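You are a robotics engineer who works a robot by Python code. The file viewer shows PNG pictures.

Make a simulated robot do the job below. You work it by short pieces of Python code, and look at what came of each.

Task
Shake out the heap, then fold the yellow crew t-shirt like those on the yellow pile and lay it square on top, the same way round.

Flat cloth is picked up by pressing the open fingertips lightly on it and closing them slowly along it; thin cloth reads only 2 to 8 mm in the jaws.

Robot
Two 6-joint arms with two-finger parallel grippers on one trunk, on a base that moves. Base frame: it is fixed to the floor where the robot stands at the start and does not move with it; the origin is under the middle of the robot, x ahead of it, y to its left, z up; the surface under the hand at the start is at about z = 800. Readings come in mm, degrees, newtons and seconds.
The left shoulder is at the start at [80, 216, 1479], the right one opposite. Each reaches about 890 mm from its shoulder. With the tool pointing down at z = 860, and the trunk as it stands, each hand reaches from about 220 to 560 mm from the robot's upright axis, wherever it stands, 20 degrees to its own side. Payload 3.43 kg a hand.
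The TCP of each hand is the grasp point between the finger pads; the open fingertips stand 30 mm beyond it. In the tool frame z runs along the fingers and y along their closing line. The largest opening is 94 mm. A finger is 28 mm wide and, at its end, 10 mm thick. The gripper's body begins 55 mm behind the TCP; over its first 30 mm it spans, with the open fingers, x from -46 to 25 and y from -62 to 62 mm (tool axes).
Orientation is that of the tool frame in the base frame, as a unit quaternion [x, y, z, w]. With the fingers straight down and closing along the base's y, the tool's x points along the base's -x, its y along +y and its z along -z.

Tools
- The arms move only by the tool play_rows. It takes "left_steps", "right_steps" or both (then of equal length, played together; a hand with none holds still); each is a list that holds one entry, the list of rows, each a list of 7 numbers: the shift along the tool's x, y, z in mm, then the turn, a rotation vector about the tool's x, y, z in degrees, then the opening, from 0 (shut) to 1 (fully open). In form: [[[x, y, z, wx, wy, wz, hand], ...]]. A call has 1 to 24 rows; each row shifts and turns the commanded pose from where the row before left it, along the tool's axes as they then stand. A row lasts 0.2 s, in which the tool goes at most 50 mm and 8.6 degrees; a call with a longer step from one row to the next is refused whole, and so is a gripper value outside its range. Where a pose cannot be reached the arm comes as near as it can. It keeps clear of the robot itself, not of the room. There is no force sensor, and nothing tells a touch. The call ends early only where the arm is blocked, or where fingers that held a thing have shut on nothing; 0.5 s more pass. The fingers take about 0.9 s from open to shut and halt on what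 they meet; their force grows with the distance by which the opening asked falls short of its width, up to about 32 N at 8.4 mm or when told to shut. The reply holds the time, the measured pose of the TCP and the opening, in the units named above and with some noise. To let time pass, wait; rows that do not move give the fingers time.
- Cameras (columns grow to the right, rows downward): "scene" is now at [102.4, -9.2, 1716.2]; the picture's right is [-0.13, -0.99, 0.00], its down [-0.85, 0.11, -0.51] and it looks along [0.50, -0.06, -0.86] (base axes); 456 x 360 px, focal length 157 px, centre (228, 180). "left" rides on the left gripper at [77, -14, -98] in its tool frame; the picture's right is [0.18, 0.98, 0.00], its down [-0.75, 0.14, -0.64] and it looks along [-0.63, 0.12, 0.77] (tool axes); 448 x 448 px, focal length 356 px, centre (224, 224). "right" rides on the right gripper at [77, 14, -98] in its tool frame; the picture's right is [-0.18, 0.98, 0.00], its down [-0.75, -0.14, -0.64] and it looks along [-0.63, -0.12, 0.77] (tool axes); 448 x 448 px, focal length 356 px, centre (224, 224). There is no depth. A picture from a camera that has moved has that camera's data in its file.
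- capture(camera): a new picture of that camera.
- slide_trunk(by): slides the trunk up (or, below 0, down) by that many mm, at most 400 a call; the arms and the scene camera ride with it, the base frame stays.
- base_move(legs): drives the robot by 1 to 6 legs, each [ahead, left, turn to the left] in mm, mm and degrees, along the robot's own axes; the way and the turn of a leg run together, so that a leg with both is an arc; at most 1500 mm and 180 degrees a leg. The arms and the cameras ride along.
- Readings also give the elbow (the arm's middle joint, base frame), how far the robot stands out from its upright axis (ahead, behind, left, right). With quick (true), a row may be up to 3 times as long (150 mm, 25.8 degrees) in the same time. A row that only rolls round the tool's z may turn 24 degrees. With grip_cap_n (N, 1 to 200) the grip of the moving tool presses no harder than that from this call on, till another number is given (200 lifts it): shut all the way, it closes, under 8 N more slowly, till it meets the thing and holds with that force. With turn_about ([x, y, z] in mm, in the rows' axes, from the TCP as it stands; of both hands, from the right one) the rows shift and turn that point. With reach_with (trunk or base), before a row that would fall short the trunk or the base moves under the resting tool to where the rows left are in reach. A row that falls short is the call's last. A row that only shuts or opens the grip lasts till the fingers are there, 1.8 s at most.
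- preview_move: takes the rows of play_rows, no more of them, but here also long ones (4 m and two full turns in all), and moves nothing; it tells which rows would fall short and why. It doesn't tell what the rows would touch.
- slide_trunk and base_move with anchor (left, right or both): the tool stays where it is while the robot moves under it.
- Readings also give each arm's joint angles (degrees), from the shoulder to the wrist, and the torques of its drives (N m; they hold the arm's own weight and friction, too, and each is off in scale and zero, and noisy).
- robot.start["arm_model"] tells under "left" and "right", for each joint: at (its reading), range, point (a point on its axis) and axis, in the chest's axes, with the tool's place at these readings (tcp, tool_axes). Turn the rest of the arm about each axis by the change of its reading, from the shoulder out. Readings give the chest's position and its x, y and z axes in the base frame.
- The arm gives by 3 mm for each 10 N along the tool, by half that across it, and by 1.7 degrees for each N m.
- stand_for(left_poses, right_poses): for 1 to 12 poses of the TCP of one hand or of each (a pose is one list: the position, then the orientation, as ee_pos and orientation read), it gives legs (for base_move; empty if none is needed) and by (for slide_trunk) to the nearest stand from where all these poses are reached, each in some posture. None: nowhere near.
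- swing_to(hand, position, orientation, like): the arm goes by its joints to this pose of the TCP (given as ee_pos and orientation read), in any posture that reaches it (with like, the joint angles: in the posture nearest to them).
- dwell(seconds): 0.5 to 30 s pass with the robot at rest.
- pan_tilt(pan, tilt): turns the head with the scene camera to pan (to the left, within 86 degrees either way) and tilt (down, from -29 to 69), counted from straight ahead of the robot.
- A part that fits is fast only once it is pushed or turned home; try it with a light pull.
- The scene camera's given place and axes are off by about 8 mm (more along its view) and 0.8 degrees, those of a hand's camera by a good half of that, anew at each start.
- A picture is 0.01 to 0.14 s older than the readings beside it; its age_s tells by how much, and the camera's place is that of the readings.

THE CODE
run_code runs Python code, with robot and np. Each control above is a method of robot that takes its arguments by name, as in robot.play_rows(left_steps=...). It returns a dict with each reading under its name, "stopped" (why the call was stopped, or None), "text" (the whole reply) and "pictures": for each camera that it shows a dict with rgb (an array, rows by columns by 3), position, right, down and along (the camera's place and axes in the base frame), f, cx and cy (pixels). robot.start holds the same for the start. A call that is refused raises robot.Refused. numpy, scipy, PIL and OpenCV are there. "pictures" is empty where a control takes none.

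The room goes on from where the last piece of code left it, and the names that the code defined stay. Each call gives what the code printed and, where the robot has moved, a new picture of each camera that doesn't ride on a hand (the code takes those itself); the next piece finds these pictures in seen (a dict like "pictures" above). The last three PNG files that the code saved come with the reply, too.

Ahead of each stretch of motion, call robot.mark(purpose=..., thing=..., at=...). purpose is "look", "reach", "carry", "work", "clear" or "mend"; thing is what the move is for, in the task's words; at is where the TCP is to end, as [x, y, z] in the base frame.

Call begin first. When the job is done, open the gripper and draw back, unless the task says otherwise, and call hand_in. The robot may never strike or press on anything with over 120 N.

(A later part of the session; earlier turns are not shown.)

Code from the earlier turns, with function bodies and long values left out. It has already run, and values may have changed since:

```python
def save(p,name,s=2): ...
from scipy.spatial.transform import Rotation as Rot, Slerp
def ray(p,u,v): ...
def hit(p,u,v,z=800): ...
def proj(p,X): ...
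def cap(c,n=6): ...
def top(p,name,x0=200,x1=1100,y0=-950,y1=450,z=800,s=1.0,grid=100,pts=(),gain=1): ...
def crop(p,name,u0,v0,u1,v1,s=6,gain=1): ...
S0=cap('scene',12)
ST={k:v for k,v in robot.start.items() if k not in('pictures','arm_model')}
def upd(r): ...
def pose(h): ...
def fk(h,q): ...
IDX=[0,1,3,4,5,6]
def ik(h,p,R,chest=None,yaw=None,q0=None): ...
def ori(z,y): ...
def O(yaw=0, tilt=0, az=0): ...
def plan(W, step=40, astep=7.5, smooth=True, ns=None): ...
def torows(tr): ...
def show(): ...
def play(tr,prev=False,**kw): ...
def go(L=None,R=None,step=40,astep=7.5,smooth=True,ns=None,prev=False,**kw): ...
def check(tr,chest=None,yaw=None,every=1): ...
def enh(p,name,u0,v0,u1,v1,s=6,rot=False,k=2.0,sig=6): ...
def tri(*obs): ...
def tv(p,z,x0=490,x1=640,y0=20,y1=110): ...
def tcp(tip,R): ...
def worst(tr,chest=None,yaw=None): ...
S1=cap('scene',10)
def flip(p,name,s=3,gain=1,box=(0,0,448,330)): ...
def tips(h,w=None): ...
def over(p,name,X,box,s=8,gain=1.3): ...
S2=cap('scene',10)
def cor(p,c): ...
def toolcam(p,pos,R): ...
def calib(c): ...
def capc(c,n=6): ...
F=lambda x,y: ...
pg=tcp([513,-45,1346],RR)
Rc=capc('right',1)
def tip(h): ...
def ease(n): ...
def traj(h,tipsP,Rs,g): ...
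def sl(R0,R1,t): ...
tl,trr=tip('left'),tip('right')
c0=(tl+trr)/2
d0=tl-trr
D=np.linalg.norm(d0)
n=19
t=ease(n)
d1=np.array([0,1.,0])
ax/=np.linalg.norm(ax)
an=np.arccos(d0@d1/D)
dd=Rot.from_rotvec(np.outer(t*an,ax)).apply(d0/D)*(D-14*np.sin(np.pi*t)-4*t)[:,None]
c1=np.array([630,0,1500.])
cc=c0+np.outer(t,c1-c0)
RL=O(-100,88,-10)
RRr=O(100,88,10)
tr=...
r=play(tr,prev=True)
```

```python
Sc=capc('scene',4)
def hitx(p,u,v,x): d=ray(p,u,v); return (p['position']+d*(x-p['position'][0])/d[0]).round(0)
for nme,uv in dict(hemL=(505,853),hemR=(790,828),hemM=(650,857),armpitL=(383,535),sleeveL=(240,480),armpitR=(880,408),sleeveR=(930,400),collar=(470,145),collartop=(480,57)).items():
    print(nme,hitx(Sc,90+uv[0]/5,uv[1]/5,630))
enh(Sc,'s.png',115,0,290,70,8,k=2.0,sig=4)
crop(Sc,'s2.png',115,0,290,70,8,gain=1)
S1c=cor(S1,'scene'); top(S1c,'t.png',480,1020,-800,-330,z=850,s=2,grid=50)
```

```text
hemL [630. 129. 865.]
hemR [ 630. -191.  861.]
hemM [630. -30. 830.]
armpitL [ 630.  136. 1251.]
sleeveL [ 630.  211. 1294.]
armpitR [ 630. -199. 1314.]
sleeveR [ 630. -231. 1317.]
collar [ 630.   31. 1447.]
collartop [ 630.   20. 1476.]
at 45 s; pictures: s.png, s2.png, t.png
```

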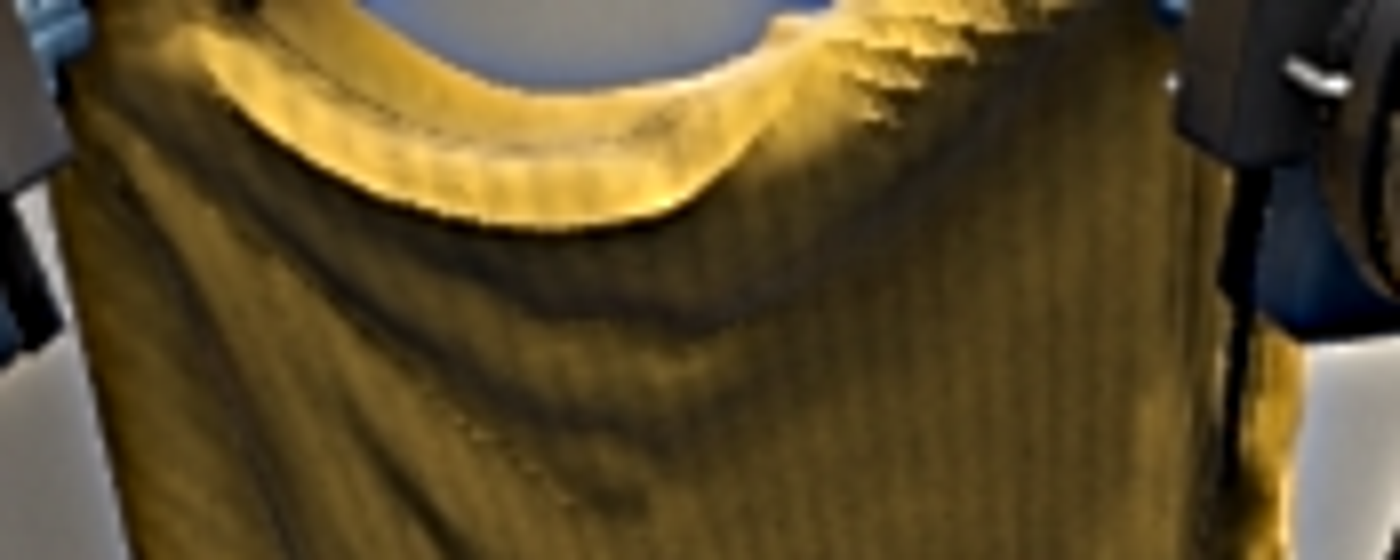

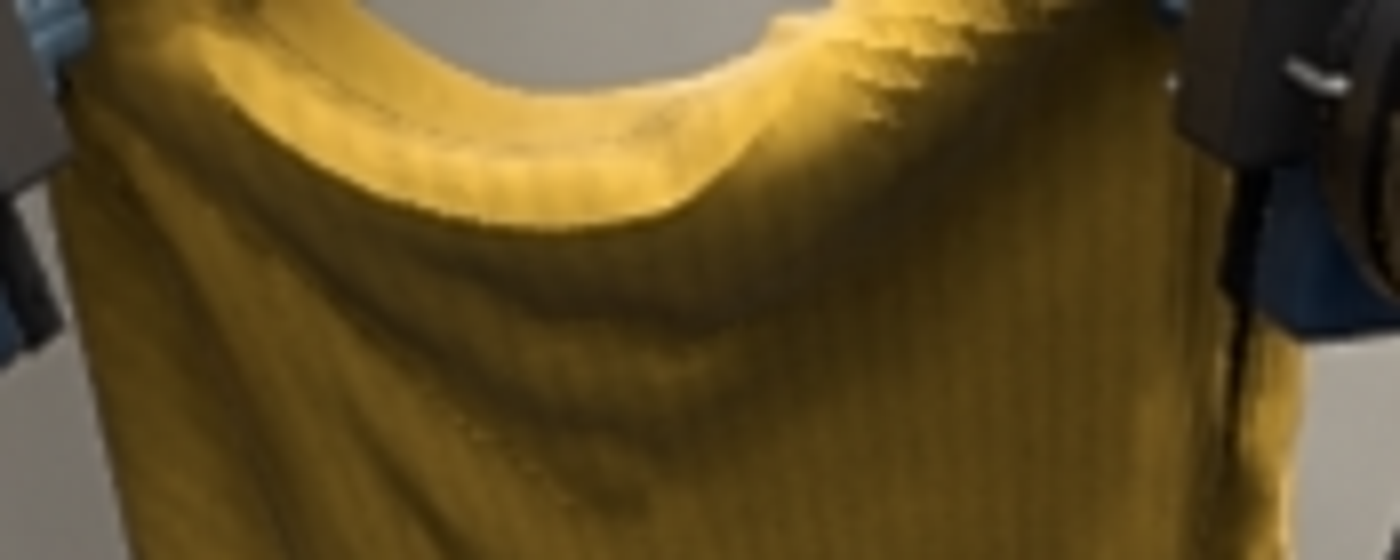

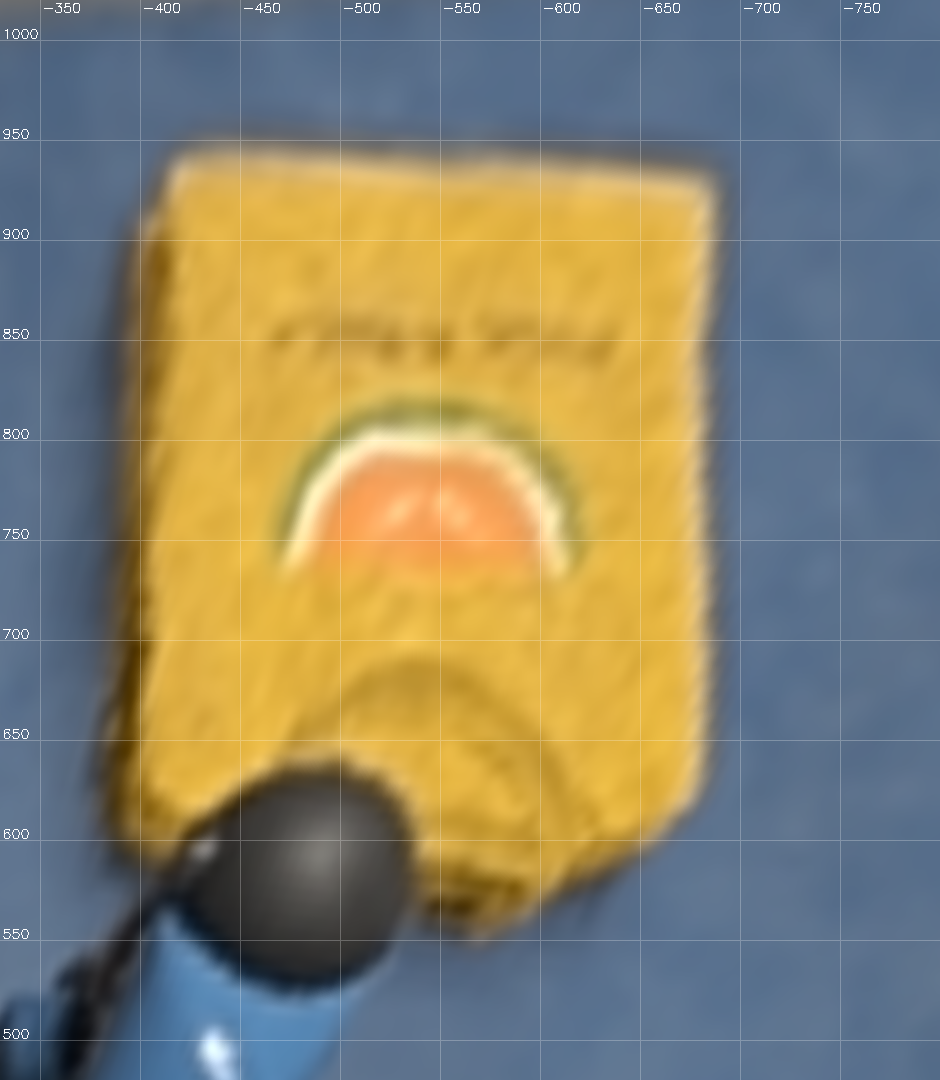

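```python
pl,RL=pose('left'); pr,RRr=pose('right')
off=np.array([[0,0,0],[5,5,35],[10,9,70],[60,9,130],[-20,9,40],[60,9,130],[-20,9,40],[15,9,60],[15,9,60]],float)
def same(R,n): return Rot.concatenate([R]*n)
tr={'left':(pl+off,same(RL,len(off)),np.zeros(len(off))),'right':(pr+off*[1,-1,1],same(RRr,len(off)),np.zeros(len(off)))}
worst(tr)
robot.mark(purpose='work',thing='the yellow t-shirt (shake it out)',at=tr['right'][0][-1].tolist())
play(tr,quick=True); upd(robot.dwell(seconds=1.5)); show()
Sc=capc('scene',1); crop(Sc,'s.png',90,0,340,220,5,gain=1.3)
flip(capc('right',1),'r.png',2,1.3); flip(capc('left',1),'l.png',2,1.3)
```

```text
left 8 rows; max err 0 at 4 qmin [  -3.   58.  105.    7. -107.  -90.] qmax [ -1.  79. 130.   9. -96. -88.] max dq 25.0 low elbow [ 407.  197. 1189.] last q [  -1.   68.  122.    9. -102.  -89.]
right 8 rows; max err 0 at 6 qmin [  -4.   58.  105.    6. -107.  -89.] qmax [ -2.  79. 130.   8. -96. -88.] max dq 25.0 low elbow [ 406. -195. 1188.] last q [  -2.   68.  122.    8. -101.  -88.]
left [ 613.6  171.1 1561.8] z [ 0.98 -0.18 -0.04] y [ 0.04 -0.01  1.  ] w 2.9 q [-1.5, 68.4, 0.0, 121.7, 8.8, -102.0, -88.6] elb [430.0, 207.0, 1250.0]
right [ 613.6 -169.5 1561.6] z [ 0.98  0.17 -0.03] y [-0.03 -0.   -1.  ] w 2.4 q [-1.9, 68.2, 0.0, 121.9, 8.1, -101.8, -88.4] elb [430.0, -204.0, 1250.0]
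t 50.0 base [-1.6, 1.4, -0.1] chest [0.7, -0.0, 1349.5] out [650.0, 330.0, 300.0, 300.0]
at 51 s; pictures: scene, s.png, r.png, l.png
```

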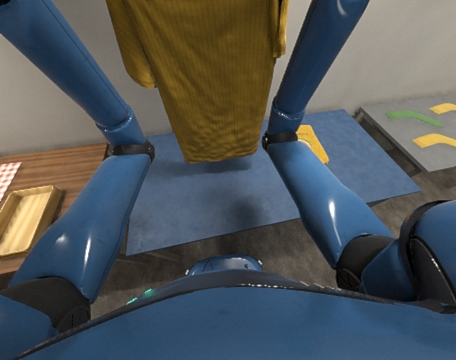

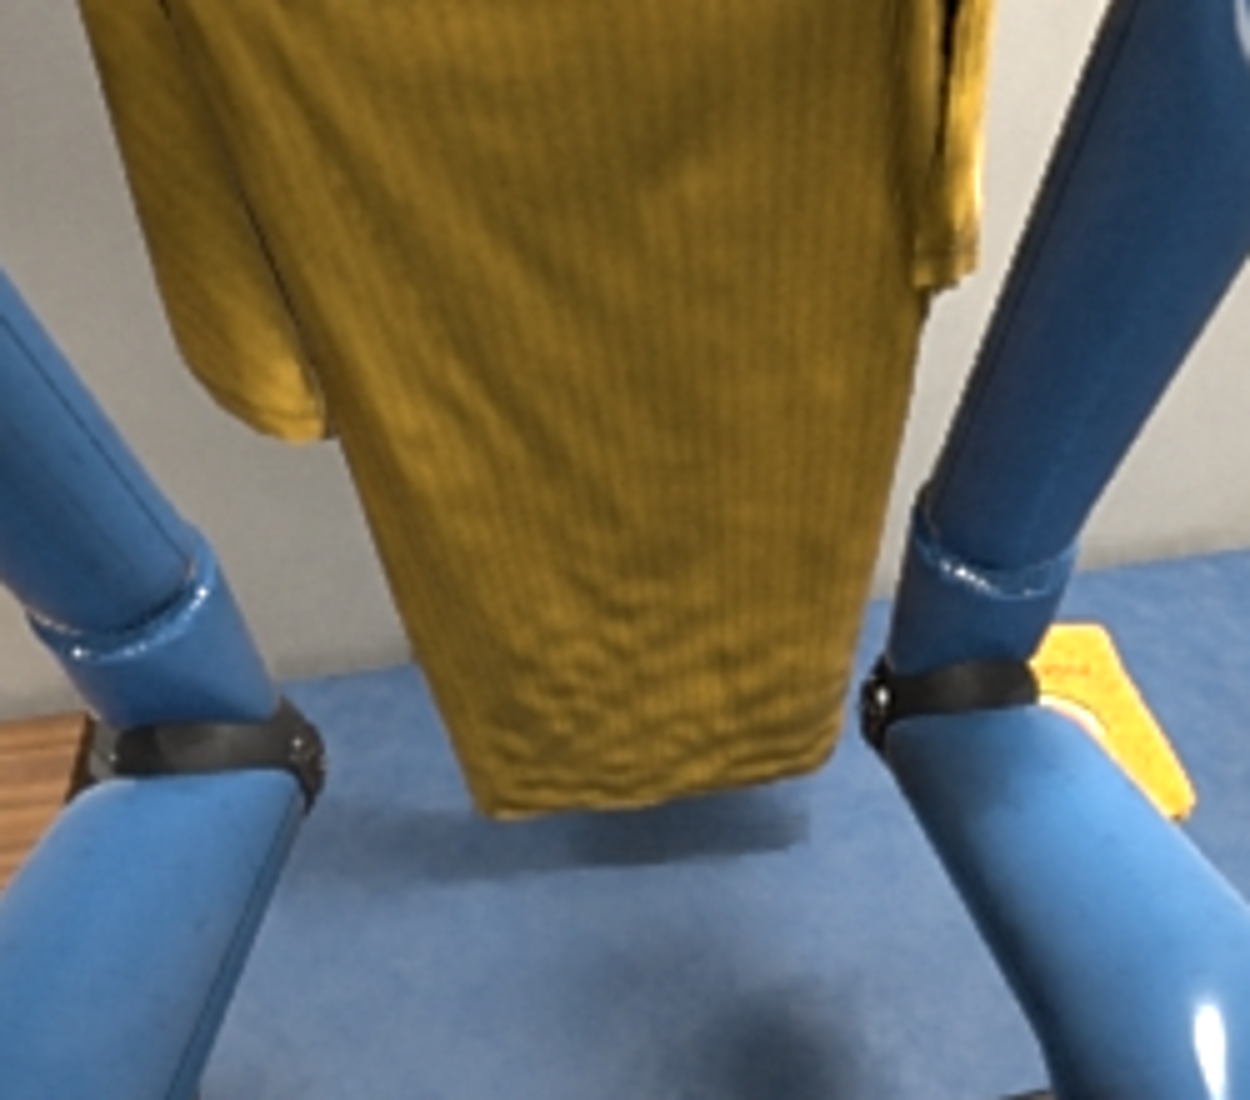

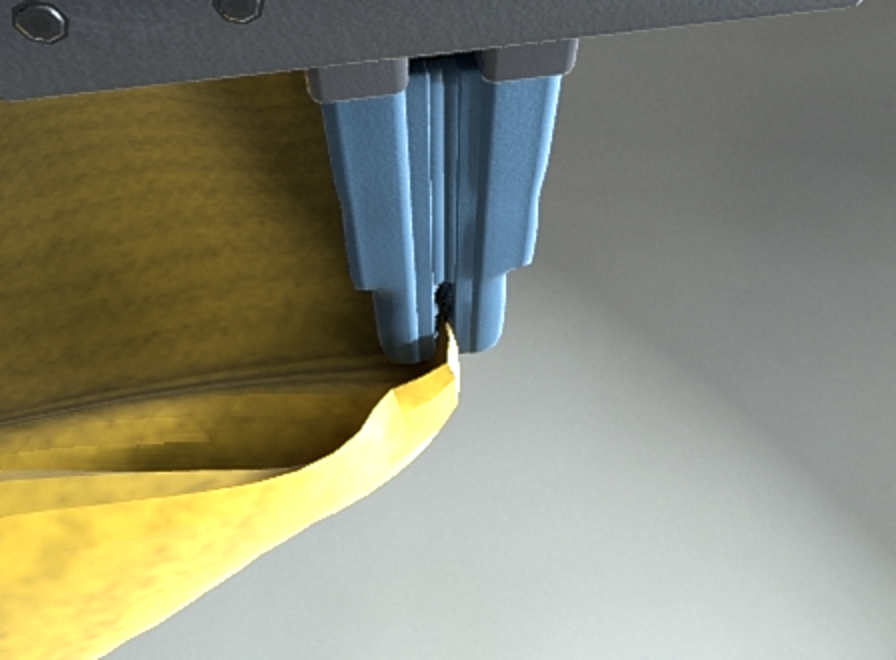

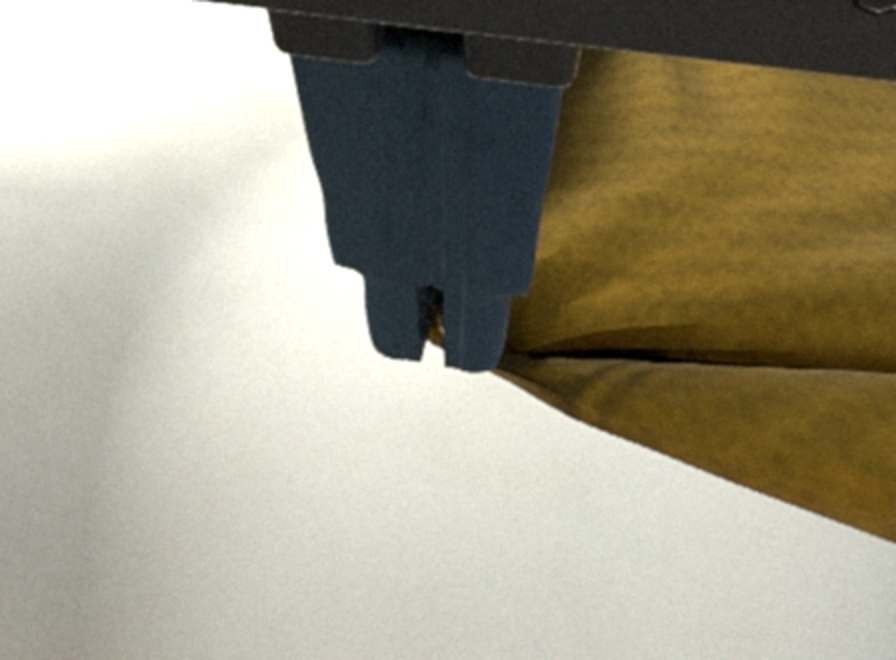

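```python
S0c=cor(S0,'scene'); S1c=cor(S1,'scene'); S2c=cor(S2,'scene')
print([hit(S0c,uv[0]/3,uv[1]/3).round(0) for uv in [(440,452),(1004,367),(1200,599),(540,750),(424,720)]])
print('wood',[hit(S0c,uv[0]/3,uv[1]/3).round(0) for uv in [(358,467),(305,780)]])
print([hit(S1c,*uv).round(0) for uv in [(138,138),(345,110),(421,191.5),(127,254)]])
Sc=capc('scene',1)
for nme,uv in dict(hemL=(487,815),hemR=(830,765),hemM=(650,805)).items(): print(nme,hitx(Sc,90+uv[0]/5,uv[1]/5,643))
TH=5.0
RT=Rot.from_euler('z',TH,degrees=True)
def W(u,v,z): return RT.apply([u,v,z])
def UV(p): return RT.inv().apply(p)
def OT(yaw,tilt,az): return O(yaw+TH,tilt,az+TH)
def testpose(ub,vb,hd,cz,v,z,tilt,azl,azr,u0=530,hw=165):
    ch=W(ub,vb,cz); out=[]
    for h,u,az,s in(('left',u0-hw,azl,-1),('right',u0+hw,azr,1)):
        R=OT(az+s*90,tilt,az); q,e,pts=ik(h,tcp(W(u,v,z),R),R,ch,hd+TH)
        C=Rot.from_euler('z',hd+TH,degrees=True).inv()
        print(' ',h,'e%.0f'%e,q[IDX].round(0),'elb uv',(UV(pts[3])-[0,v,0]).round(0),'elb rel',C.apply(pts[3]-ch).round(0),'wr rel',C.apply(pts[5]-ch).round(0))
for hd,ub in((60,30),(70,60)):
  for e,z,tilt,al,ar in((420,1470,92,60,80),(600,1300,85,65,75),(760,1130,75,65,70),(380,1130,65,60,75),(500,980,55,65,70),(640,812,42,65,65)):
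    print(hd,e,z); testpose(ub,0,hd,1260,e,z,tilt,al,ar)
```

```text
[array([995., 504., 800.]), array([ 1137., -1076.,   800.]), array([  391., -1144.,   800.]), array([259., 225., 800.]), array([335., 439., 800.])]
wood [array([968., 699., 800.]), array([259., 626., 800.])]
[array([996., 507., 800.]), array([ 1124., -1077.,   800.]), array([  383., -1135.,   800.]), array([250., 429., 800.])]
hemL [643. 138. 919.]
hemR [ 643. -226.  949.]
hemM [643. -35. 910.]
60 420 1470
  left e0 [-54.  65. 117. -54. -90. -92.] elb uv [ 226. -206. 1143.] elb rel [ 284.  -62. -117.] wr rel [296. -80. 202.]
  right e0 [  30.   68.   99.   51.  -80. -100.] elb uv [ 561. -285. 1161.] elb rel [ 383. -392.  -99.] wr rel [ 476. -446.  202.]
60 600 1300
  left e0 [-31.  46. 112. -37. -78. -77.] elb uv [ 136. -284. 1038.] elb rel [ 326.   67. -222.] wr rel [454. -10.  60.]
  right e0 [  12.   58.   82.   32.  -60. -110.] elb uv [ 478. -397. 1101.] elb rel [ 399. -286. -159.] wr rel [ 626. -336.   60.]
60 760 1130
  left e0 [-16.  42.  87. -24. -58. -71.] elb uv [  77. -393. 1017.] elb rel [ 341.  142. -243.] wr rel [600.  70. -69.]
  right e7 [   2.   78.   12.   35.  -19. -127.] elb uv [ 446. -490. 1223.] elb rel [ 442. -226.  -37.] wr rel [ 760. -234.  -69.]
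60 380 1130
  left e0 [ -57.   28.  126.  -51. -100.  -68.] elb uv [  88. -193.  959.] elb rel [ 191.   43. -301.] wr rel [ 284. -100.  -31.]
  right e0 [  31.   34.  113.   41.  -91. -113.] elb uv [ 462. -304.  982.] elb rel [ 282. -337. -278.] wr rel [ 456. -441.  -31.]
60 500 980
  left e0 [-40.  21. 110. -35. -86. -58.] elb uv [  36. -266.  935.] elb rel [ 205.  112. -325.] wr rel [ 409.  -57. -145.]
  right e0 [  16.   33.   89.   22.  -72. -113.] elb uv [ 421. -381.  976.] elb rel [ 299. -279. -284.] wr rel [ 576. -359. -145.]
60 640 812
  left e0 [-22.  29.  73. -20. -64. -60.] elb uv [  46. -337.  960.] elb rel [ 270.  137. -300.] wr rel [ 565.   16. -273.]
  right e23 [   5.   61.   12.   12.  -31. -107.] elb uv [ 447. -403. 1118.] elb rel [ 414. -243. -142.] wr rel [ 707. -267. -268.]
70 420 1470
  left e0 [-59.  65. 117. -49. -89. -92.] elb uv [ 224. -208. 1143.] elb rel [ 255.  -81. -117.] wr rel [ 268. -102.  202.]
  right e0 [ 43.  66. 109.  53. -85. -94.] elb uv [ 598. -260. 1148.] elb rel [ 334. -451. -112.] wr rel [ 381. -494.  202.]
70 600 1300
  left e0 [-38.  47. 110. -34. -76. -77.] elb uv [ 132. -296. 1043.] elb rel [ 310.   36. -217.] wr rel [435. -61.  60.]
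  right e0 [  23.   53.   96.   30.  -67. -105.] elb uv [ 500. -371. 1069.] elb rel [ 366. -335. -191.] wr rel [ 548. -412.   60.]
70 760 1130
  left e0 [-23.  45.  82. -22. -55. -72.] elb uv [  79. -406. 1030.] elb rel [ 339.  103. -230.] wr rel [592.  -7. -69.]
  right e0 [  11.   59.   54.   17.  -39. -106.] elb uv [ 459. -477. 1103.] elb rel [ 402. -278. -157.] wr rel [ 704. -337.  -69.]
70 380 1130
  left e0 [-63.  28. 126. -47. -98. -70.] elb uv [  88. -206.  959.] elb rel [ 173.   33. -301.] wr rel [ 252. -120.  -31.]
  right e0 [  44.   30.  123.   43.  -96. -110.] elb uv [ 480. -285.  964.] elb rel [ 233. -362. -296.] wr rel [ 362. -485.  -31.]
70 500 980
  left e0 [-46.  22. 108. -33. -84. -60.] elb uv [  40. -282.  938.] elb rel [ 198.   93. -322.] wr rel [ 382.  -99. -145.]
  right e0 [  27.   26.  102.   22.  -77. -112.] elb uv [ 429. -368.  950.] elb rel [ 250. -302. -310.] wr rel [ 495. -426. -145.]
70 640 812
  left e0 [-30.  32.  68. -19. -61. -62.] elb uv [  54. -348.  971.] elb rel [ 272.  105. -289.] wr rel [ 549.  -54. -273.]
  right e0 [  14.   46.   43.    9.  -47. -103.] elb uv [ 450. -404. 1033.] elb rel [ 355. -286. -227.] wr rel [ 662. -364. -273.]
at 53 s; pictures: none, as the robot has not moved
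```

```python
robot.mark(purpose='look',thing='the floor where the robot will drive',at=pose('right')[0].tolist())
upd(robot.pan_tilt(pan=-85,tilt=45))
Sp=capc('scene',4); crop(Sp,'s.png',0,0,456,360,2.5,gain=1.3)
top(Sp,'t.png',-1200,1000,-2000,200,z=0,s=0.45,grid=200,gain=1.5)
```

```text
at 55 s; pictures: scene, s.png, t.png
```

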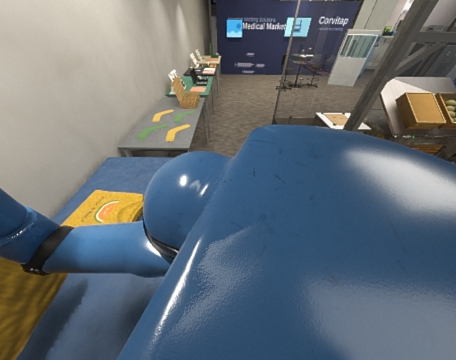

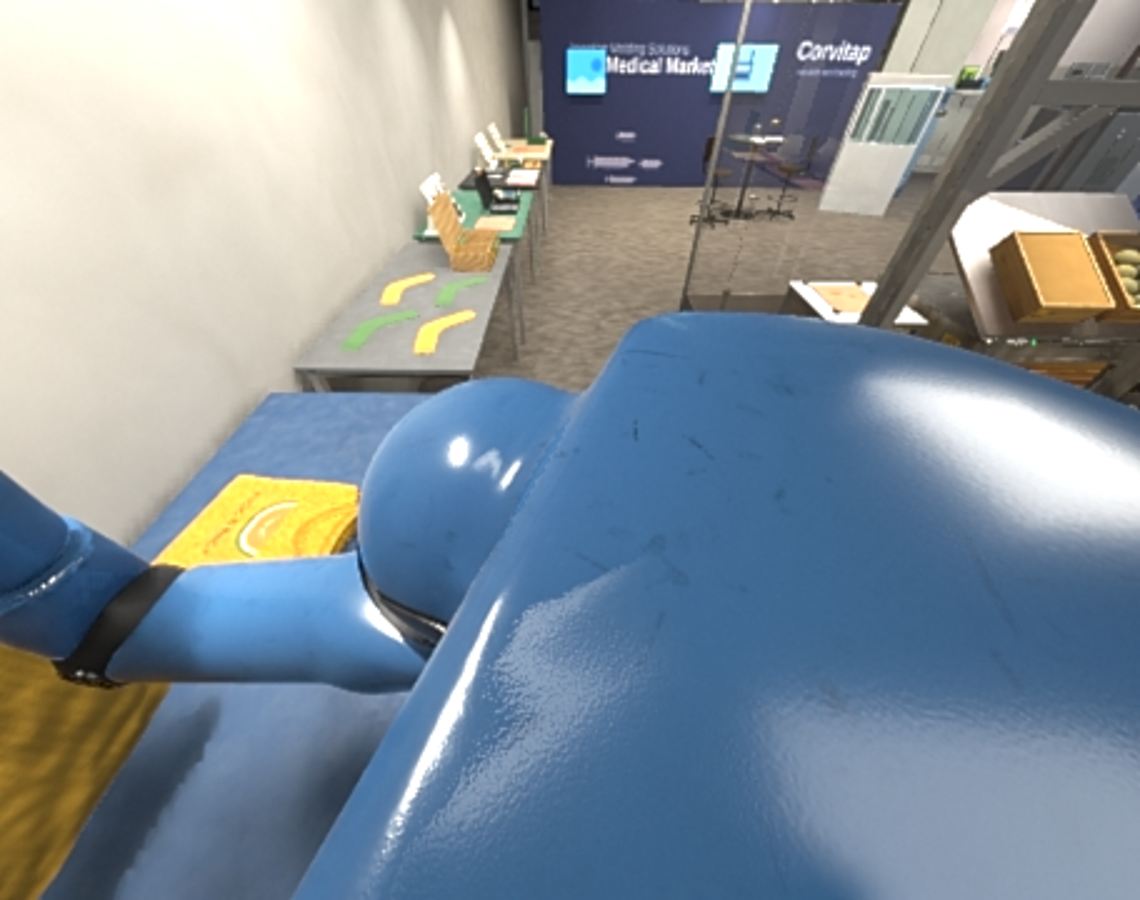

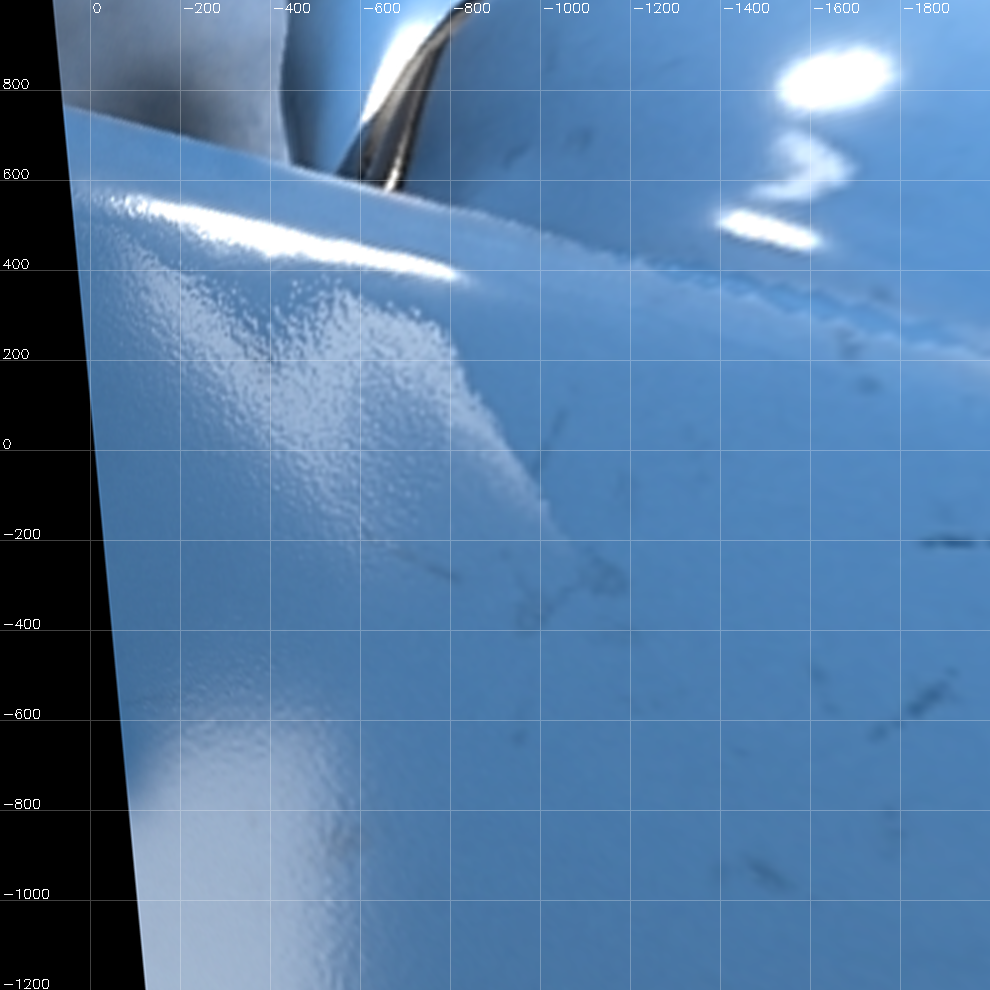

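```python
for nme,uv,z in [('white',(790,283),800),('white',(830,320),800),('cart',(985,340),800),('cart',(1140,345),800),('frame foot',(685,305),0),('frame',(865,322),800),('frame',(865,322),1200),('hidden edge',(600,375),0),('hidden edge',(700,312),800)]:
    print(nme,z,UV(hit(Sp,uv[0]/2.5,uv[1]/2.5,z)).round(0))
HD=66; UB=50; U0=540; HW=165
def line(v,z,tilt,al,ar):
    o={}
    for h,u,az,s in(('left',U0-HW,al,-1),('right',U0+HW,ar,1)):
        R=OT(az+s*90,tilt,az); o[h]=(tcp(W(u,v,z),R),R)
    return o
for e,z,tilt,al,ar,cz in((430,1555,95,58,78,1350),(430,1455,95,58,78,1250),(750,1170,76,66,72,1250),(360,1170,72,50,72,1250),(490,1000,58,60,70,1250),(625,812,42,68,70,1250)):
    print(e,z); testpose(UB,0,HD,cz,e,z,tilt,al,ar,u0=U0)
    # preview as seen from the present stand
    C=Rot.from_euler('z',HD+TH,degrees=True).inv(); o=line(e,z,tilt,al,ar); st={}
    for h in o:
        p=C.apply(o[h][0]-W(UB,0,cz))+np.array(ST['chest position']); R=C*o[h][1]; p0,R0_=pose(h)
        st[h+'_steps']=[[[*map(float,R0_.inv().apply(p-p0)),*map(float,np.degrees((R0_.inv()*R).as_rotvec())),0.0]]]
    print('  ',robot.preview_move(**st)['text'][:400])
```

```text
white 800 [-1104. -2174.   800.]
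white 800 [-1120. -1762.   800.]
cart 800 [-1682. -1594.   800.]
cart 800 [-2289. -1562.   800.]
frame foot 0 [-1032. -3685.     0.]
frame 800 [-1266. -1745.   800.]
frame 1200 [-625. -933. 1200.]
hidden edge 0 [ -181. -2515.     0.]
hidden edge 800 [ -558. -1831.   800.]
430 1555
  left e0 [-55.  63. 118. -47. -85. -90.] elb uv [ 218. -205. 1217.] elb rel [ 274.  -62. -133.] wr rel [293. -89. 184.]
  right e0 [ 36.  65. 105.  49. -78. -98.] elb uv [ 577. -274. 1228.] elb rel [ 357. -418. -122.] wr rel [ 430. -472.  184.]
   left hand would fall short: row 1 (row 1: the arm would meet the robot's body; short by 10.0 mm and 0.0 degrees; the last pose is in reach with the trunk moved by 100.0 mm; with reach_with the robot looks for a place from which the rows are in reach)
430 1455
  left e0 [-55.  63. 118. -47. -85. -90.] elb uv [ 218. -205. 1117.] elb rel [ 274.  -62. -133.] wr rel [293. -89. 184.]
  right e0 [ 36.  65. 105.  49. -78. -98.] elb uv [ 577. -274. 1128.] elb rel [ 357. -418. -122.] wr rel [ 430. -472.  184.]
   left hand would fall short: row 1 (row 1: the arm would meet the robot's body; short by 10.0 mm and 0.0 degrees; the last pose is in reach with the trunk moved by 100.0 mm; with reach_with the robot looks for a place from which the rows are in reach)
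750 1170
  left e0 [-22.  48.  85. -25. -61. -72.] elb uv [  98. -386. 1035.] elb rel [ 352.  105. -215.] wr rel [589.   8. -23.]
  right e0 [   9.   66.   47.   23.  -40. -112.] elb uv [ 468. -474. 1137.] elb rel [ 422. -269. -113.] wr rel [ 725. -317.  -23.]
   every row is in reach
360 1170
  left e0 [-61.  30. 132. -43. -95. -77.] elb uv [  96. -182.  953.] elb rel [ 181.   31. -297.] wr rel [246. -89.  -7.]
  right e0 [  42.   33.  123.   45.  -91. -107.] elb uv [ 488. -280.  967.] elb rel [ 252. -368. -283.] wr rel [ 373. -475.   -7.]
   left hand would fall short: row 1 (row 1: the arm would meet the robot's body; short by 42.0 mm and 2.0 degrees; no clear posture reaches the last pose from here; it does with the base -71.0 mm ahead and -71.0 to the left; with reach_with the robot looks for a place from which the rows are in reach)
490 1000
  left e0 [-44.  22. 113. -32. -84. -64.] elb uv [  42. -266.  927.] elb rel [ 201.   98. -323.] wr rel [ 382.  -77. -125.]
  right e0 [  24.   29.  100.   25.  -76. -112.] elb uv [ 436. -366.  952.] elb rel [ 270. -302. -298.] wr rel [ 515. -413. -125.]
   every row is in reach
625 812
  left e0 [-30.  31.  71. -22. -66. -56.] elb uv [  60. -335.  958.] elb rel [ 269.  109. -292.] wr rel [ 546.  -48. -263.]
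  right e0 [  13.   50.   35.   16.  -46. -114.] elb uv [ 462. -398. 1048.] elb rel [ 375. -284. -202.] wr rel [ 680. -355. -263.]
   every row is in reach
at 55 s; pictures: scene
```

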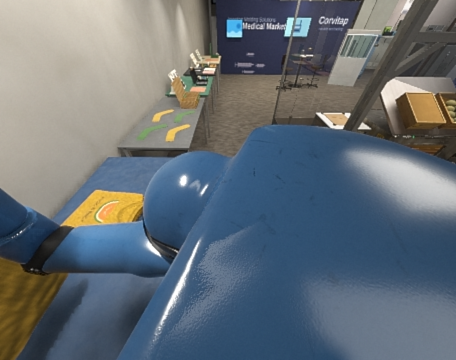

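```python
def base(): 
    x,y,hd=ST['robot x, y, heading']; return np.array([x,y]),hd
def leg(p0,h0,p1,h1):
    th=np.radians(h1-h0); d=Rot.from_euler('z',-h0,degrees=True).apply([*(p1-p0),0])[:2]
    V=np.eye(2) if abs(th)<1e-4 else np.array([[np.sin(th),-(1-np.cos(th))],[1-np.cos(th),np.sin(th)]])/th
    a=np.linalg.solve(V,d); return [float(a[0]),float(a[1]),float(h1-h0)]
def drive(ub,vb,hd,n=1,**kw):
    p0,h0=base(); p1=W(ub,vb,0)[:2]; h1=hd+TH
    legs=[leg(p0+(p1-p0)*i/n,h0+(h1-h0)*i/n,p0+(p1-p0)*(i+1)/n,h0+(h1-h0)*(i+1)/n) for i in range(n)]
    r=upd(robot.base_move(legs=legs,**kw)); p,h=base(); print('legs',np.round(legs),'stopped',r['stopped'],'-> uv',UV([*p,0])[:2].round(0),'hd',round(h-TH,1)); return r
robot.mark(purpose='carry',thing='the yellow t-shirt',at=W(650,-400,1560).tolist())
drive(30,-400,15); show()
Sq=capc('scene',1); crop(Sq,'s.png',0,0,456,360,2.5,gain=1.3)
```

```text
legs [[  -3. -405.   20.]] stopped None -> uv [  29. -402.] hd 15.3
left [ 583.7  -23.6 1562.1] z [ 0.98  0.17 -0.03] y [0.03 0.   1.  ] w 2.9 q [-1.5, 68.4, 0.0, 121.7, 8.8, -102.1, -88.6] elb [400.0, -55.0, 1251.0]
right [ 700.4 -343.8 1562.2] z [ 0.87  0.5  -0.03] y [-0.03 -0.01 -1.  ] w 2.4 q [-1.8, 68.3, 0.0, 121.8, 8.1, -101.8, -88.3] elb [541.0, -441.0, 1250.0]
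t 57.7 base [63.7, -398.2, 20.3] chest [66.4, -394.0, 1349.5] out [640.0, 350.0, 360.0, 350.0]
at 58 s; pictures: scene, s.png
```

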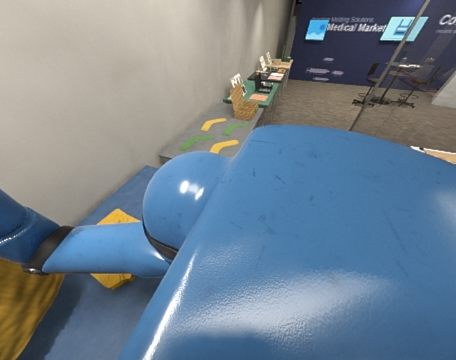

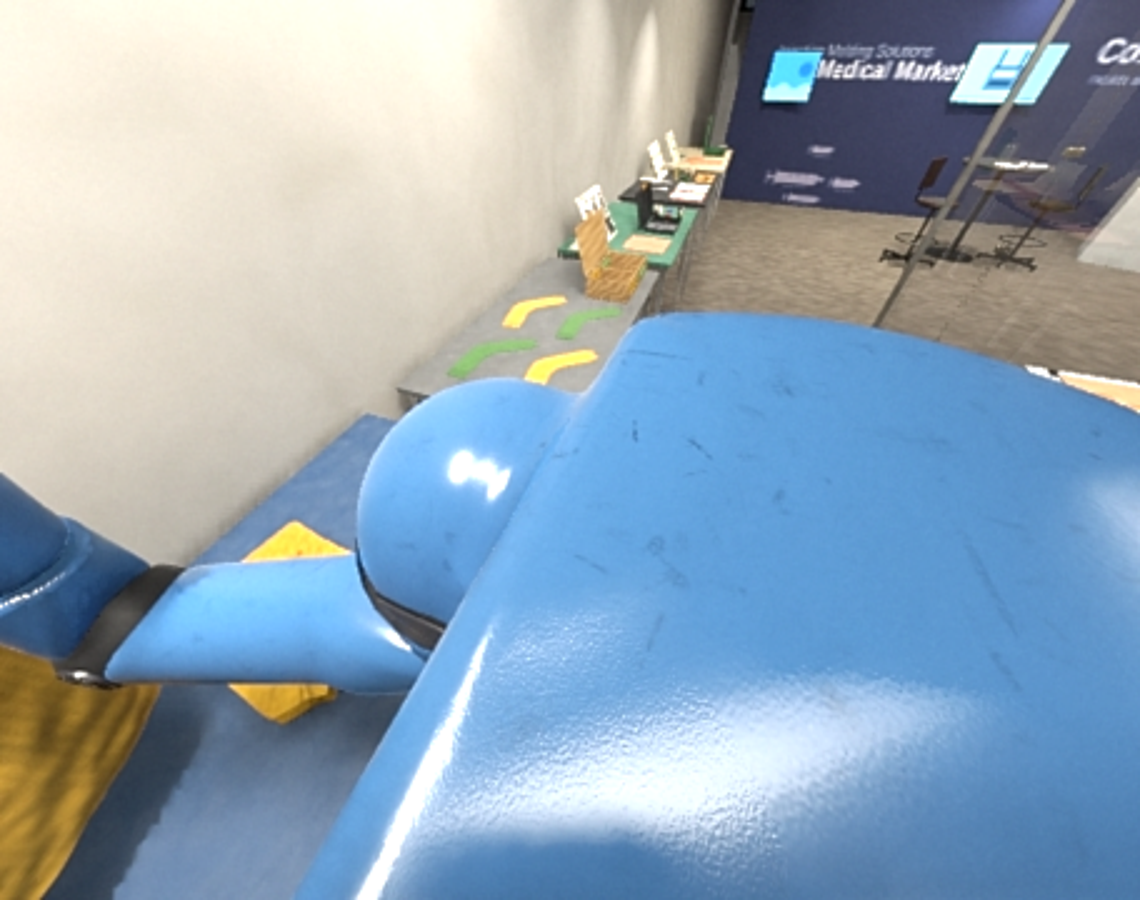

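```python
print(UV(tri((Sp,790/2.5,283/2.5),(Sq,1025/2.5,366/2.5))[0]))
robot.mark(purpose='carry',thing='the yellow t-shirt',at=W(466,-296,1560).tolist())
upd(robot.pan_tilt(pan=-22,tilt=55))
drive(50,-815,66,n=2); show()
def keys(ks,n,t=None):
    # ks: list of (v,z,tilt,al,ar) ; first point is the present pose
    o={h:[] for h in('left','right')}
    for k in ks:
        l=line(*k)
        for h in o: o[h].append((l[h][0],l[h][1],None))
    return plan(o,ns=n)
print(UV(tip('left')),UV(tip('right')))
```

```text
[-1646.60532706 -3168.34540051   409.7       ]
legs [[ -88. -189.   25.]
 [-160. -133.   25.]] stopped None -> uv [  50. -811.] hd 65.7
left [ 164.7 -173.1 1562.9] z [ 0.5   0.87 -0.03] y [0.02 0.03 1.  ] w 2.7 q [-1.6, 68.4, 0.0, 121.7, 8.8, -102.1, -88.7] elb [70.0, -332.0, 1251.0]
right [ 485.9 -287.1 1562.5] z [ 0.17  0.98 -0.03] y [-0.01 -0.03 -1.  ] w 2.4 q [-1.8, 68.2, 0.0, 121.9, 8.2, -101.8, -88.3] elb [457.0, -470.0, 1250.0]
t 63.9 base [120.6, -803.7, 70.7] chest [120.2, -807.3, 1349.6] out [640.0, 390.0, 340.0, 380.0]
[ 166.07143252 -162.15796077 1561.85931573] [ 466.69491696 -299.36669502 1561.59435569]
at 64 s; pictures: scene
```

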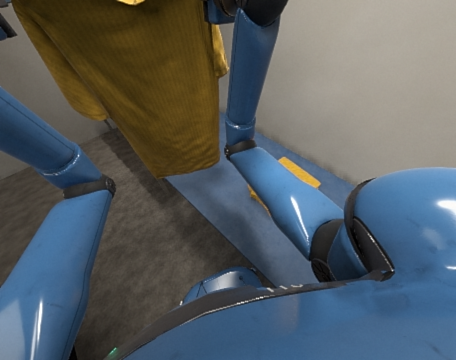

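```python
tr=keys([(-330,1557,93,60,78),(-355,1555,95,55,78)],[7,3]); 
o=line(-355,1555,95,55,78); n=12; t=ease(n)
tr={h:(pose(h)[0]+np.outer(t,o[h][0]-pose(h)[0]),sl(pose(h)[1],o[h][1],t),np.zeros(n+1)) for h in o}
worst(tr); r=play(tr,prev=True)
if 'every row' in r['text']:
    robot.mark(purpose='carry',thing='the yellow t-shirt',at=(o['right'][0]-[0,0,85]).tolist())
    play(tr); upd(robot.slide_trunk(by=-85)); upd(robot.dwell(seconds=1)); show()
    Sc=capc('scene',1); crop(Sc,'s.png',60,0,360,260,4,gain=1.3)
```

```text
left 12 rows; max err 0 at 7 qmin [ -49.   63.  118.  -38. -102.  -94.] qmax [ -2.  68. 125.   9. -86. -89.] max dq 5.0 low elbow [ 258. -535. 1216.] last q [-49.  63. 118. -38. -86. -91.]
right 12 rows; max err 0 at 0 qmin [  -2.   65.  102.    8. -102.  -99.] qmax [ 33.  68. 122.  46. -76. -87.] max dq 4.0 low elbow [ 600. -567. 1230.] last q [ 33.  65. 102.  46. -76. -99.]
12 rows every row is in reach
left off by [ 0.6  2.8 -1.2] time: 71.5
left_ee_pos: [390.2, -344.0, 1551.2]
left_orientation: [0.174, 0.654, 0.711, 0.189]
left_gripper_width: 2.7
left_joint angles: [-48.8, 62.7, 0.0, 118.3, -38.5, -86.0, -90.6]
left_joint torques: [1.27, 18.38, 0.03, 2.6, 0.06, 1.35, -0.05]
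left_elbow: [259.0, -534.0, 1216.0]
right_ee_pos: [
left [ 390.5 -343.8 1466.2] z [0.5  0.86 0.08] y [-0.04 -0.07  1.  ] w 2.7 q [-48.7, 62.7, 0.0, 118.2, -38.4, -85.9, -90.6] elb [258.0, -533.0, 1131.0]
right [ 730.9 -319.4 1466.2] z [0.13 0.99 0.08] y [ 0.01  0.08 -1.  ] w 2.4 q [32.1, 65.5, 0.0, 101.5, 46.0, -76.1, -99.3] elb [621.0, -589.0, 1149.0]
t 74.3 base [120.6, -803.3, 70.7] chest [120.5, -805.8, 1264.8] out [700.0, 390.0, 340.0, 540.0]
at 75 s; pictures: scene, s.png
```

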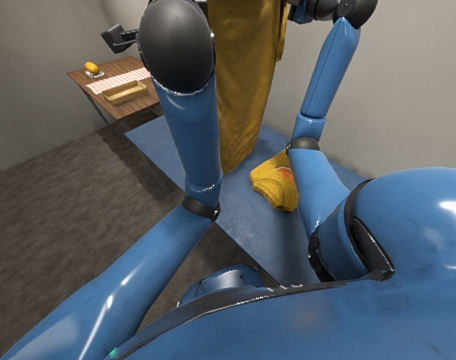

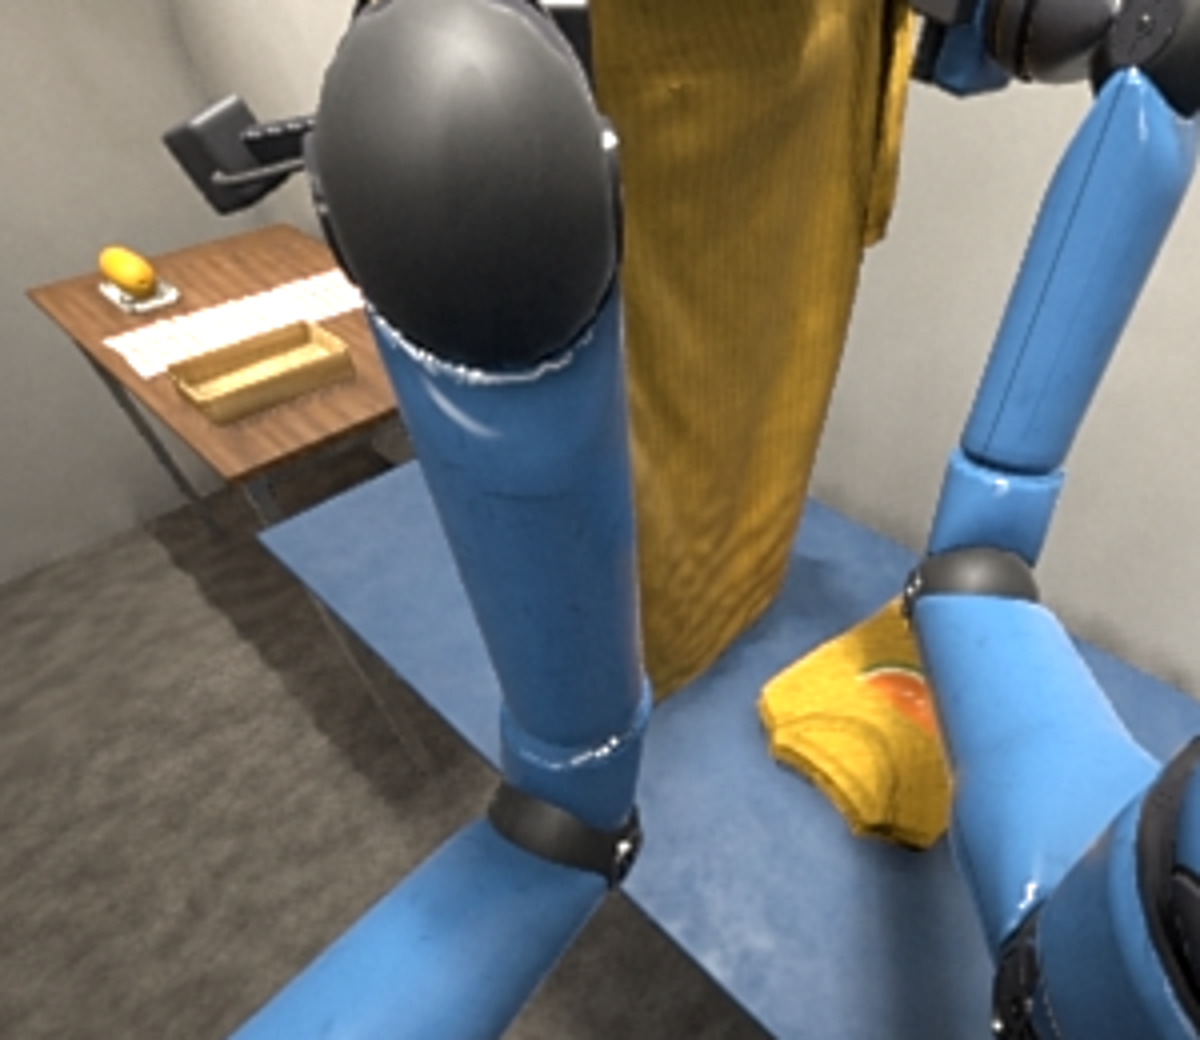

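```python
def hitv(p,u,v,vv): 
    d=UV(ray(p,u,v)); o=UV(p['position']); return (o+d*(vv-o[1])/d[1]).round(0)
for uv in [(650,708),(700,675),(778,597)]: print(hitv(Sc,60+uv[0]/4,uv[1]/4,-355), UV(hit(Sc,60+uv[0]/4,uv[1]/4,800)).round(0))
print('table corner',UV(hit(Sc,60+258/4,537/4,800)).round(0),'edge',UV(hit(Sc,60+700/4,965/4,800)).round(0))
tr=keys([(-335,1435,93,57,78),(-210,1315,85,62,76),(-60,1170,76,66,72)],[2,6,7]); worst(tr); r=play(tr,prev=True)
```

```text
[ 475. -355.  826.] [ 488. -341.  800.]
[ 575. -355.  808.] [ 580. -351.  800.]
[ 748. -355.  842.] [ 787. -332.  800.]
table corner [276. 409. 800.] edge [ 282. -624.  800.]
left 15 rows; max err 0 at 15 qmin [-49.  46.  85. -39. -86. -90.] qmax [-22.  63. 119. -25. -59. -71.] max dq 5.0 low elbow [ 142. -454. 1039.] last q [-22.  47.  85. -25. -59. -71.]
right 15 rows; max err 0 at 10 qmin [   8.   57.   44.   24.  -76. -113.] qmax [ 32.  66. 102.  46. -37. -99.] max dq 10.0 low elbow [ 543. -542. 1098.] last q [   8.   66.   44.   24.  -37. -113.]
15 rows every row is in reach
at 75 s; pictures: scene
```

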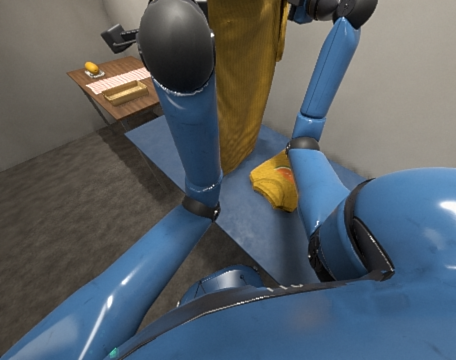

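```python
tr=keys([(-325,1440,93,57,78),(-205,1330,85,62,76),(-60,1175,76,66,72)],[2,5,7])
robot.mark(purpose='work',thing='the yellow t-shirt (lay it flat, front down)',at=tr['right'][0][-1].tolist())
play(tr); show()
Sc=capc('scene',1); crop(Sc,'s.png',90,30,330,240,5,gain=1.3)
```

```text
left [ 369.9  -54.5 1183. ] z [ 0.32  0.92 -0.24] y [0.08 0.23 0.97] w 2.7 q [-21.4, 47.2, 0.0, 85.1, -24.8, -59.8, -71.3] elb [134.0, -439.0, 1046.0]
right [ 699.5  -25.4 1182.7] z [ 0.21  0.95 -0.24] y [-0.05 -0.23 -0.97] w 2.4 q [8.0, 66.8, 0.0, 43.5, 24.4, -37.0, -113.4] elb [511.0, -495.0, 1156.0]
t 78.9 base [120.6, -803.4, 70.7] chest [120.2, -806.1, 1264.8] out [960.0, 390.0, 340.0, 400.0]
at 79 s; pictures: scene, s.png
```

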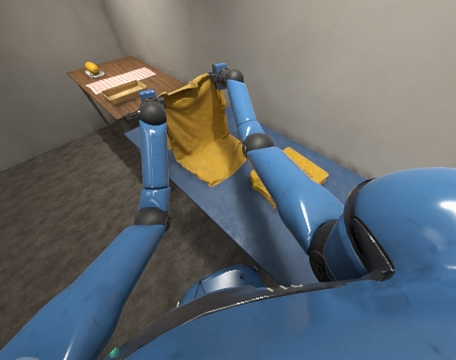

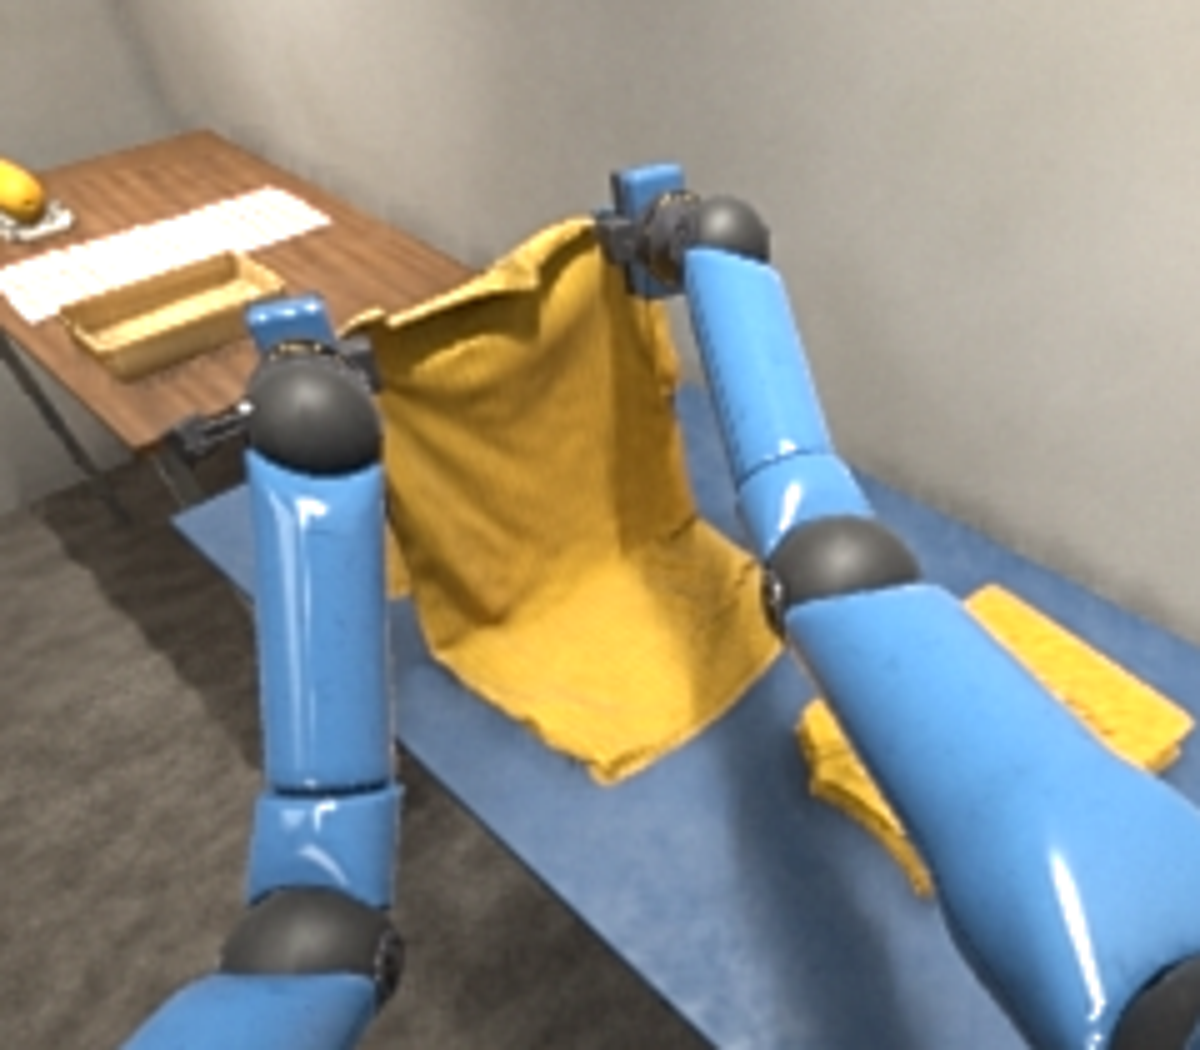

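```python
def sp(p,x,y,box,s,z=800): return UV(hit(p,box[0]+x/s,box[1]+y/s,z)).round(0)
for uv in [(607,783),(780,652),(435,655),(700,520)]: print(sp(Sc,*uv,(90,30),5))
robot.mark(purpose='work',thing='the yellow t-shirt (lay it flat, front down)',at=W(705,280,840).tolist())
drive(50,-811+120,66)
print(UV(tip('left')),UV(tip('right')))
tr=keys([(50,1065,62,40,68)],[5]); worst(tr); r=play(tr,prev=True)
if 'every row' in r['text']:
    play(tr)
    Sc=capc('scene',1); crop(Sc,'s.png',90,30,330,240,5,gain=1.3)
    for e in (360,380,400): testpose(50,0,66,1265,e,1065,62,40,68,u0=U0)
```

```text
[ 401. -343.  800.]
[ 675. -354.  800.]
[382. -59. 800.]
[ 787. -114.  800.]
legs [[109.  49.   0.]] stopped None -> uv [  52. -690.] hd 65.9
[ 373.0973375    60.11364478 1176.96564189] [ 700.90753646   63.42439056 1177.16120975]
left 5 rows; max err 0 at 5 qmin [ -22.   43.   81.  -25.  -64. -103.] qmax [-12.  47.  86.  14. -60. -71.] max dq 8.0 low elbow [  83. -311. 1027.] last q [ -12.   43.   81.   14.  -64. -103.]
right 5 rows; max err 0 at 1 qmin [   7.   66.   34.   13.  -40. -113.] qmax [   8.   67.   44.   24.  -37. -105.] max dq 3.0 low elbow [ 497. -375. 1149.] last q [   7.   66.   34.   13.  -40. -105.]
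5 rows every row is in reach
  left e0 [-55.  16. 132. -25. -89. -75.] elb uv [  18. -173.  927.] elb rel [ 158.  105. -338.] wr rel [275. -59. -90.]
  right e0 [  38.   22.  121.   35.  -88. -113.] elb uv [ 432. -295.  944.] elb rel [ 215. -322. -321.] wr rel [ 388. -459.  -90.]
  left e0 [-51.  17. 131. -22. -88. -77.] elb uv [  20. -185.  928.] elb rel [ 166.  107. -337.] wr rel [293. -51. -90.]
  right e0 [  36.   23.  119.   33.  -87. -112.] elb uv [ 433. -305.  947.] elb rel [ 224. -320. -318.] wr rel [ 406. -451.  -90.]
  left e0 [-48.  17. 130. -20. -87. -78.] elb uv [  21. -196.  930.] elb rel [ 175.  110. -335.] wr rel [311. -43. -90.]
  right e0 [  33.   25.  116.   31.  -85. -111.] elb uv [ 435. -315.  951.] elb rel [ 234. -317. -314.] wr rel [ 424. -443.  -90.]
at 83 s; pictures: scene, s.png
```

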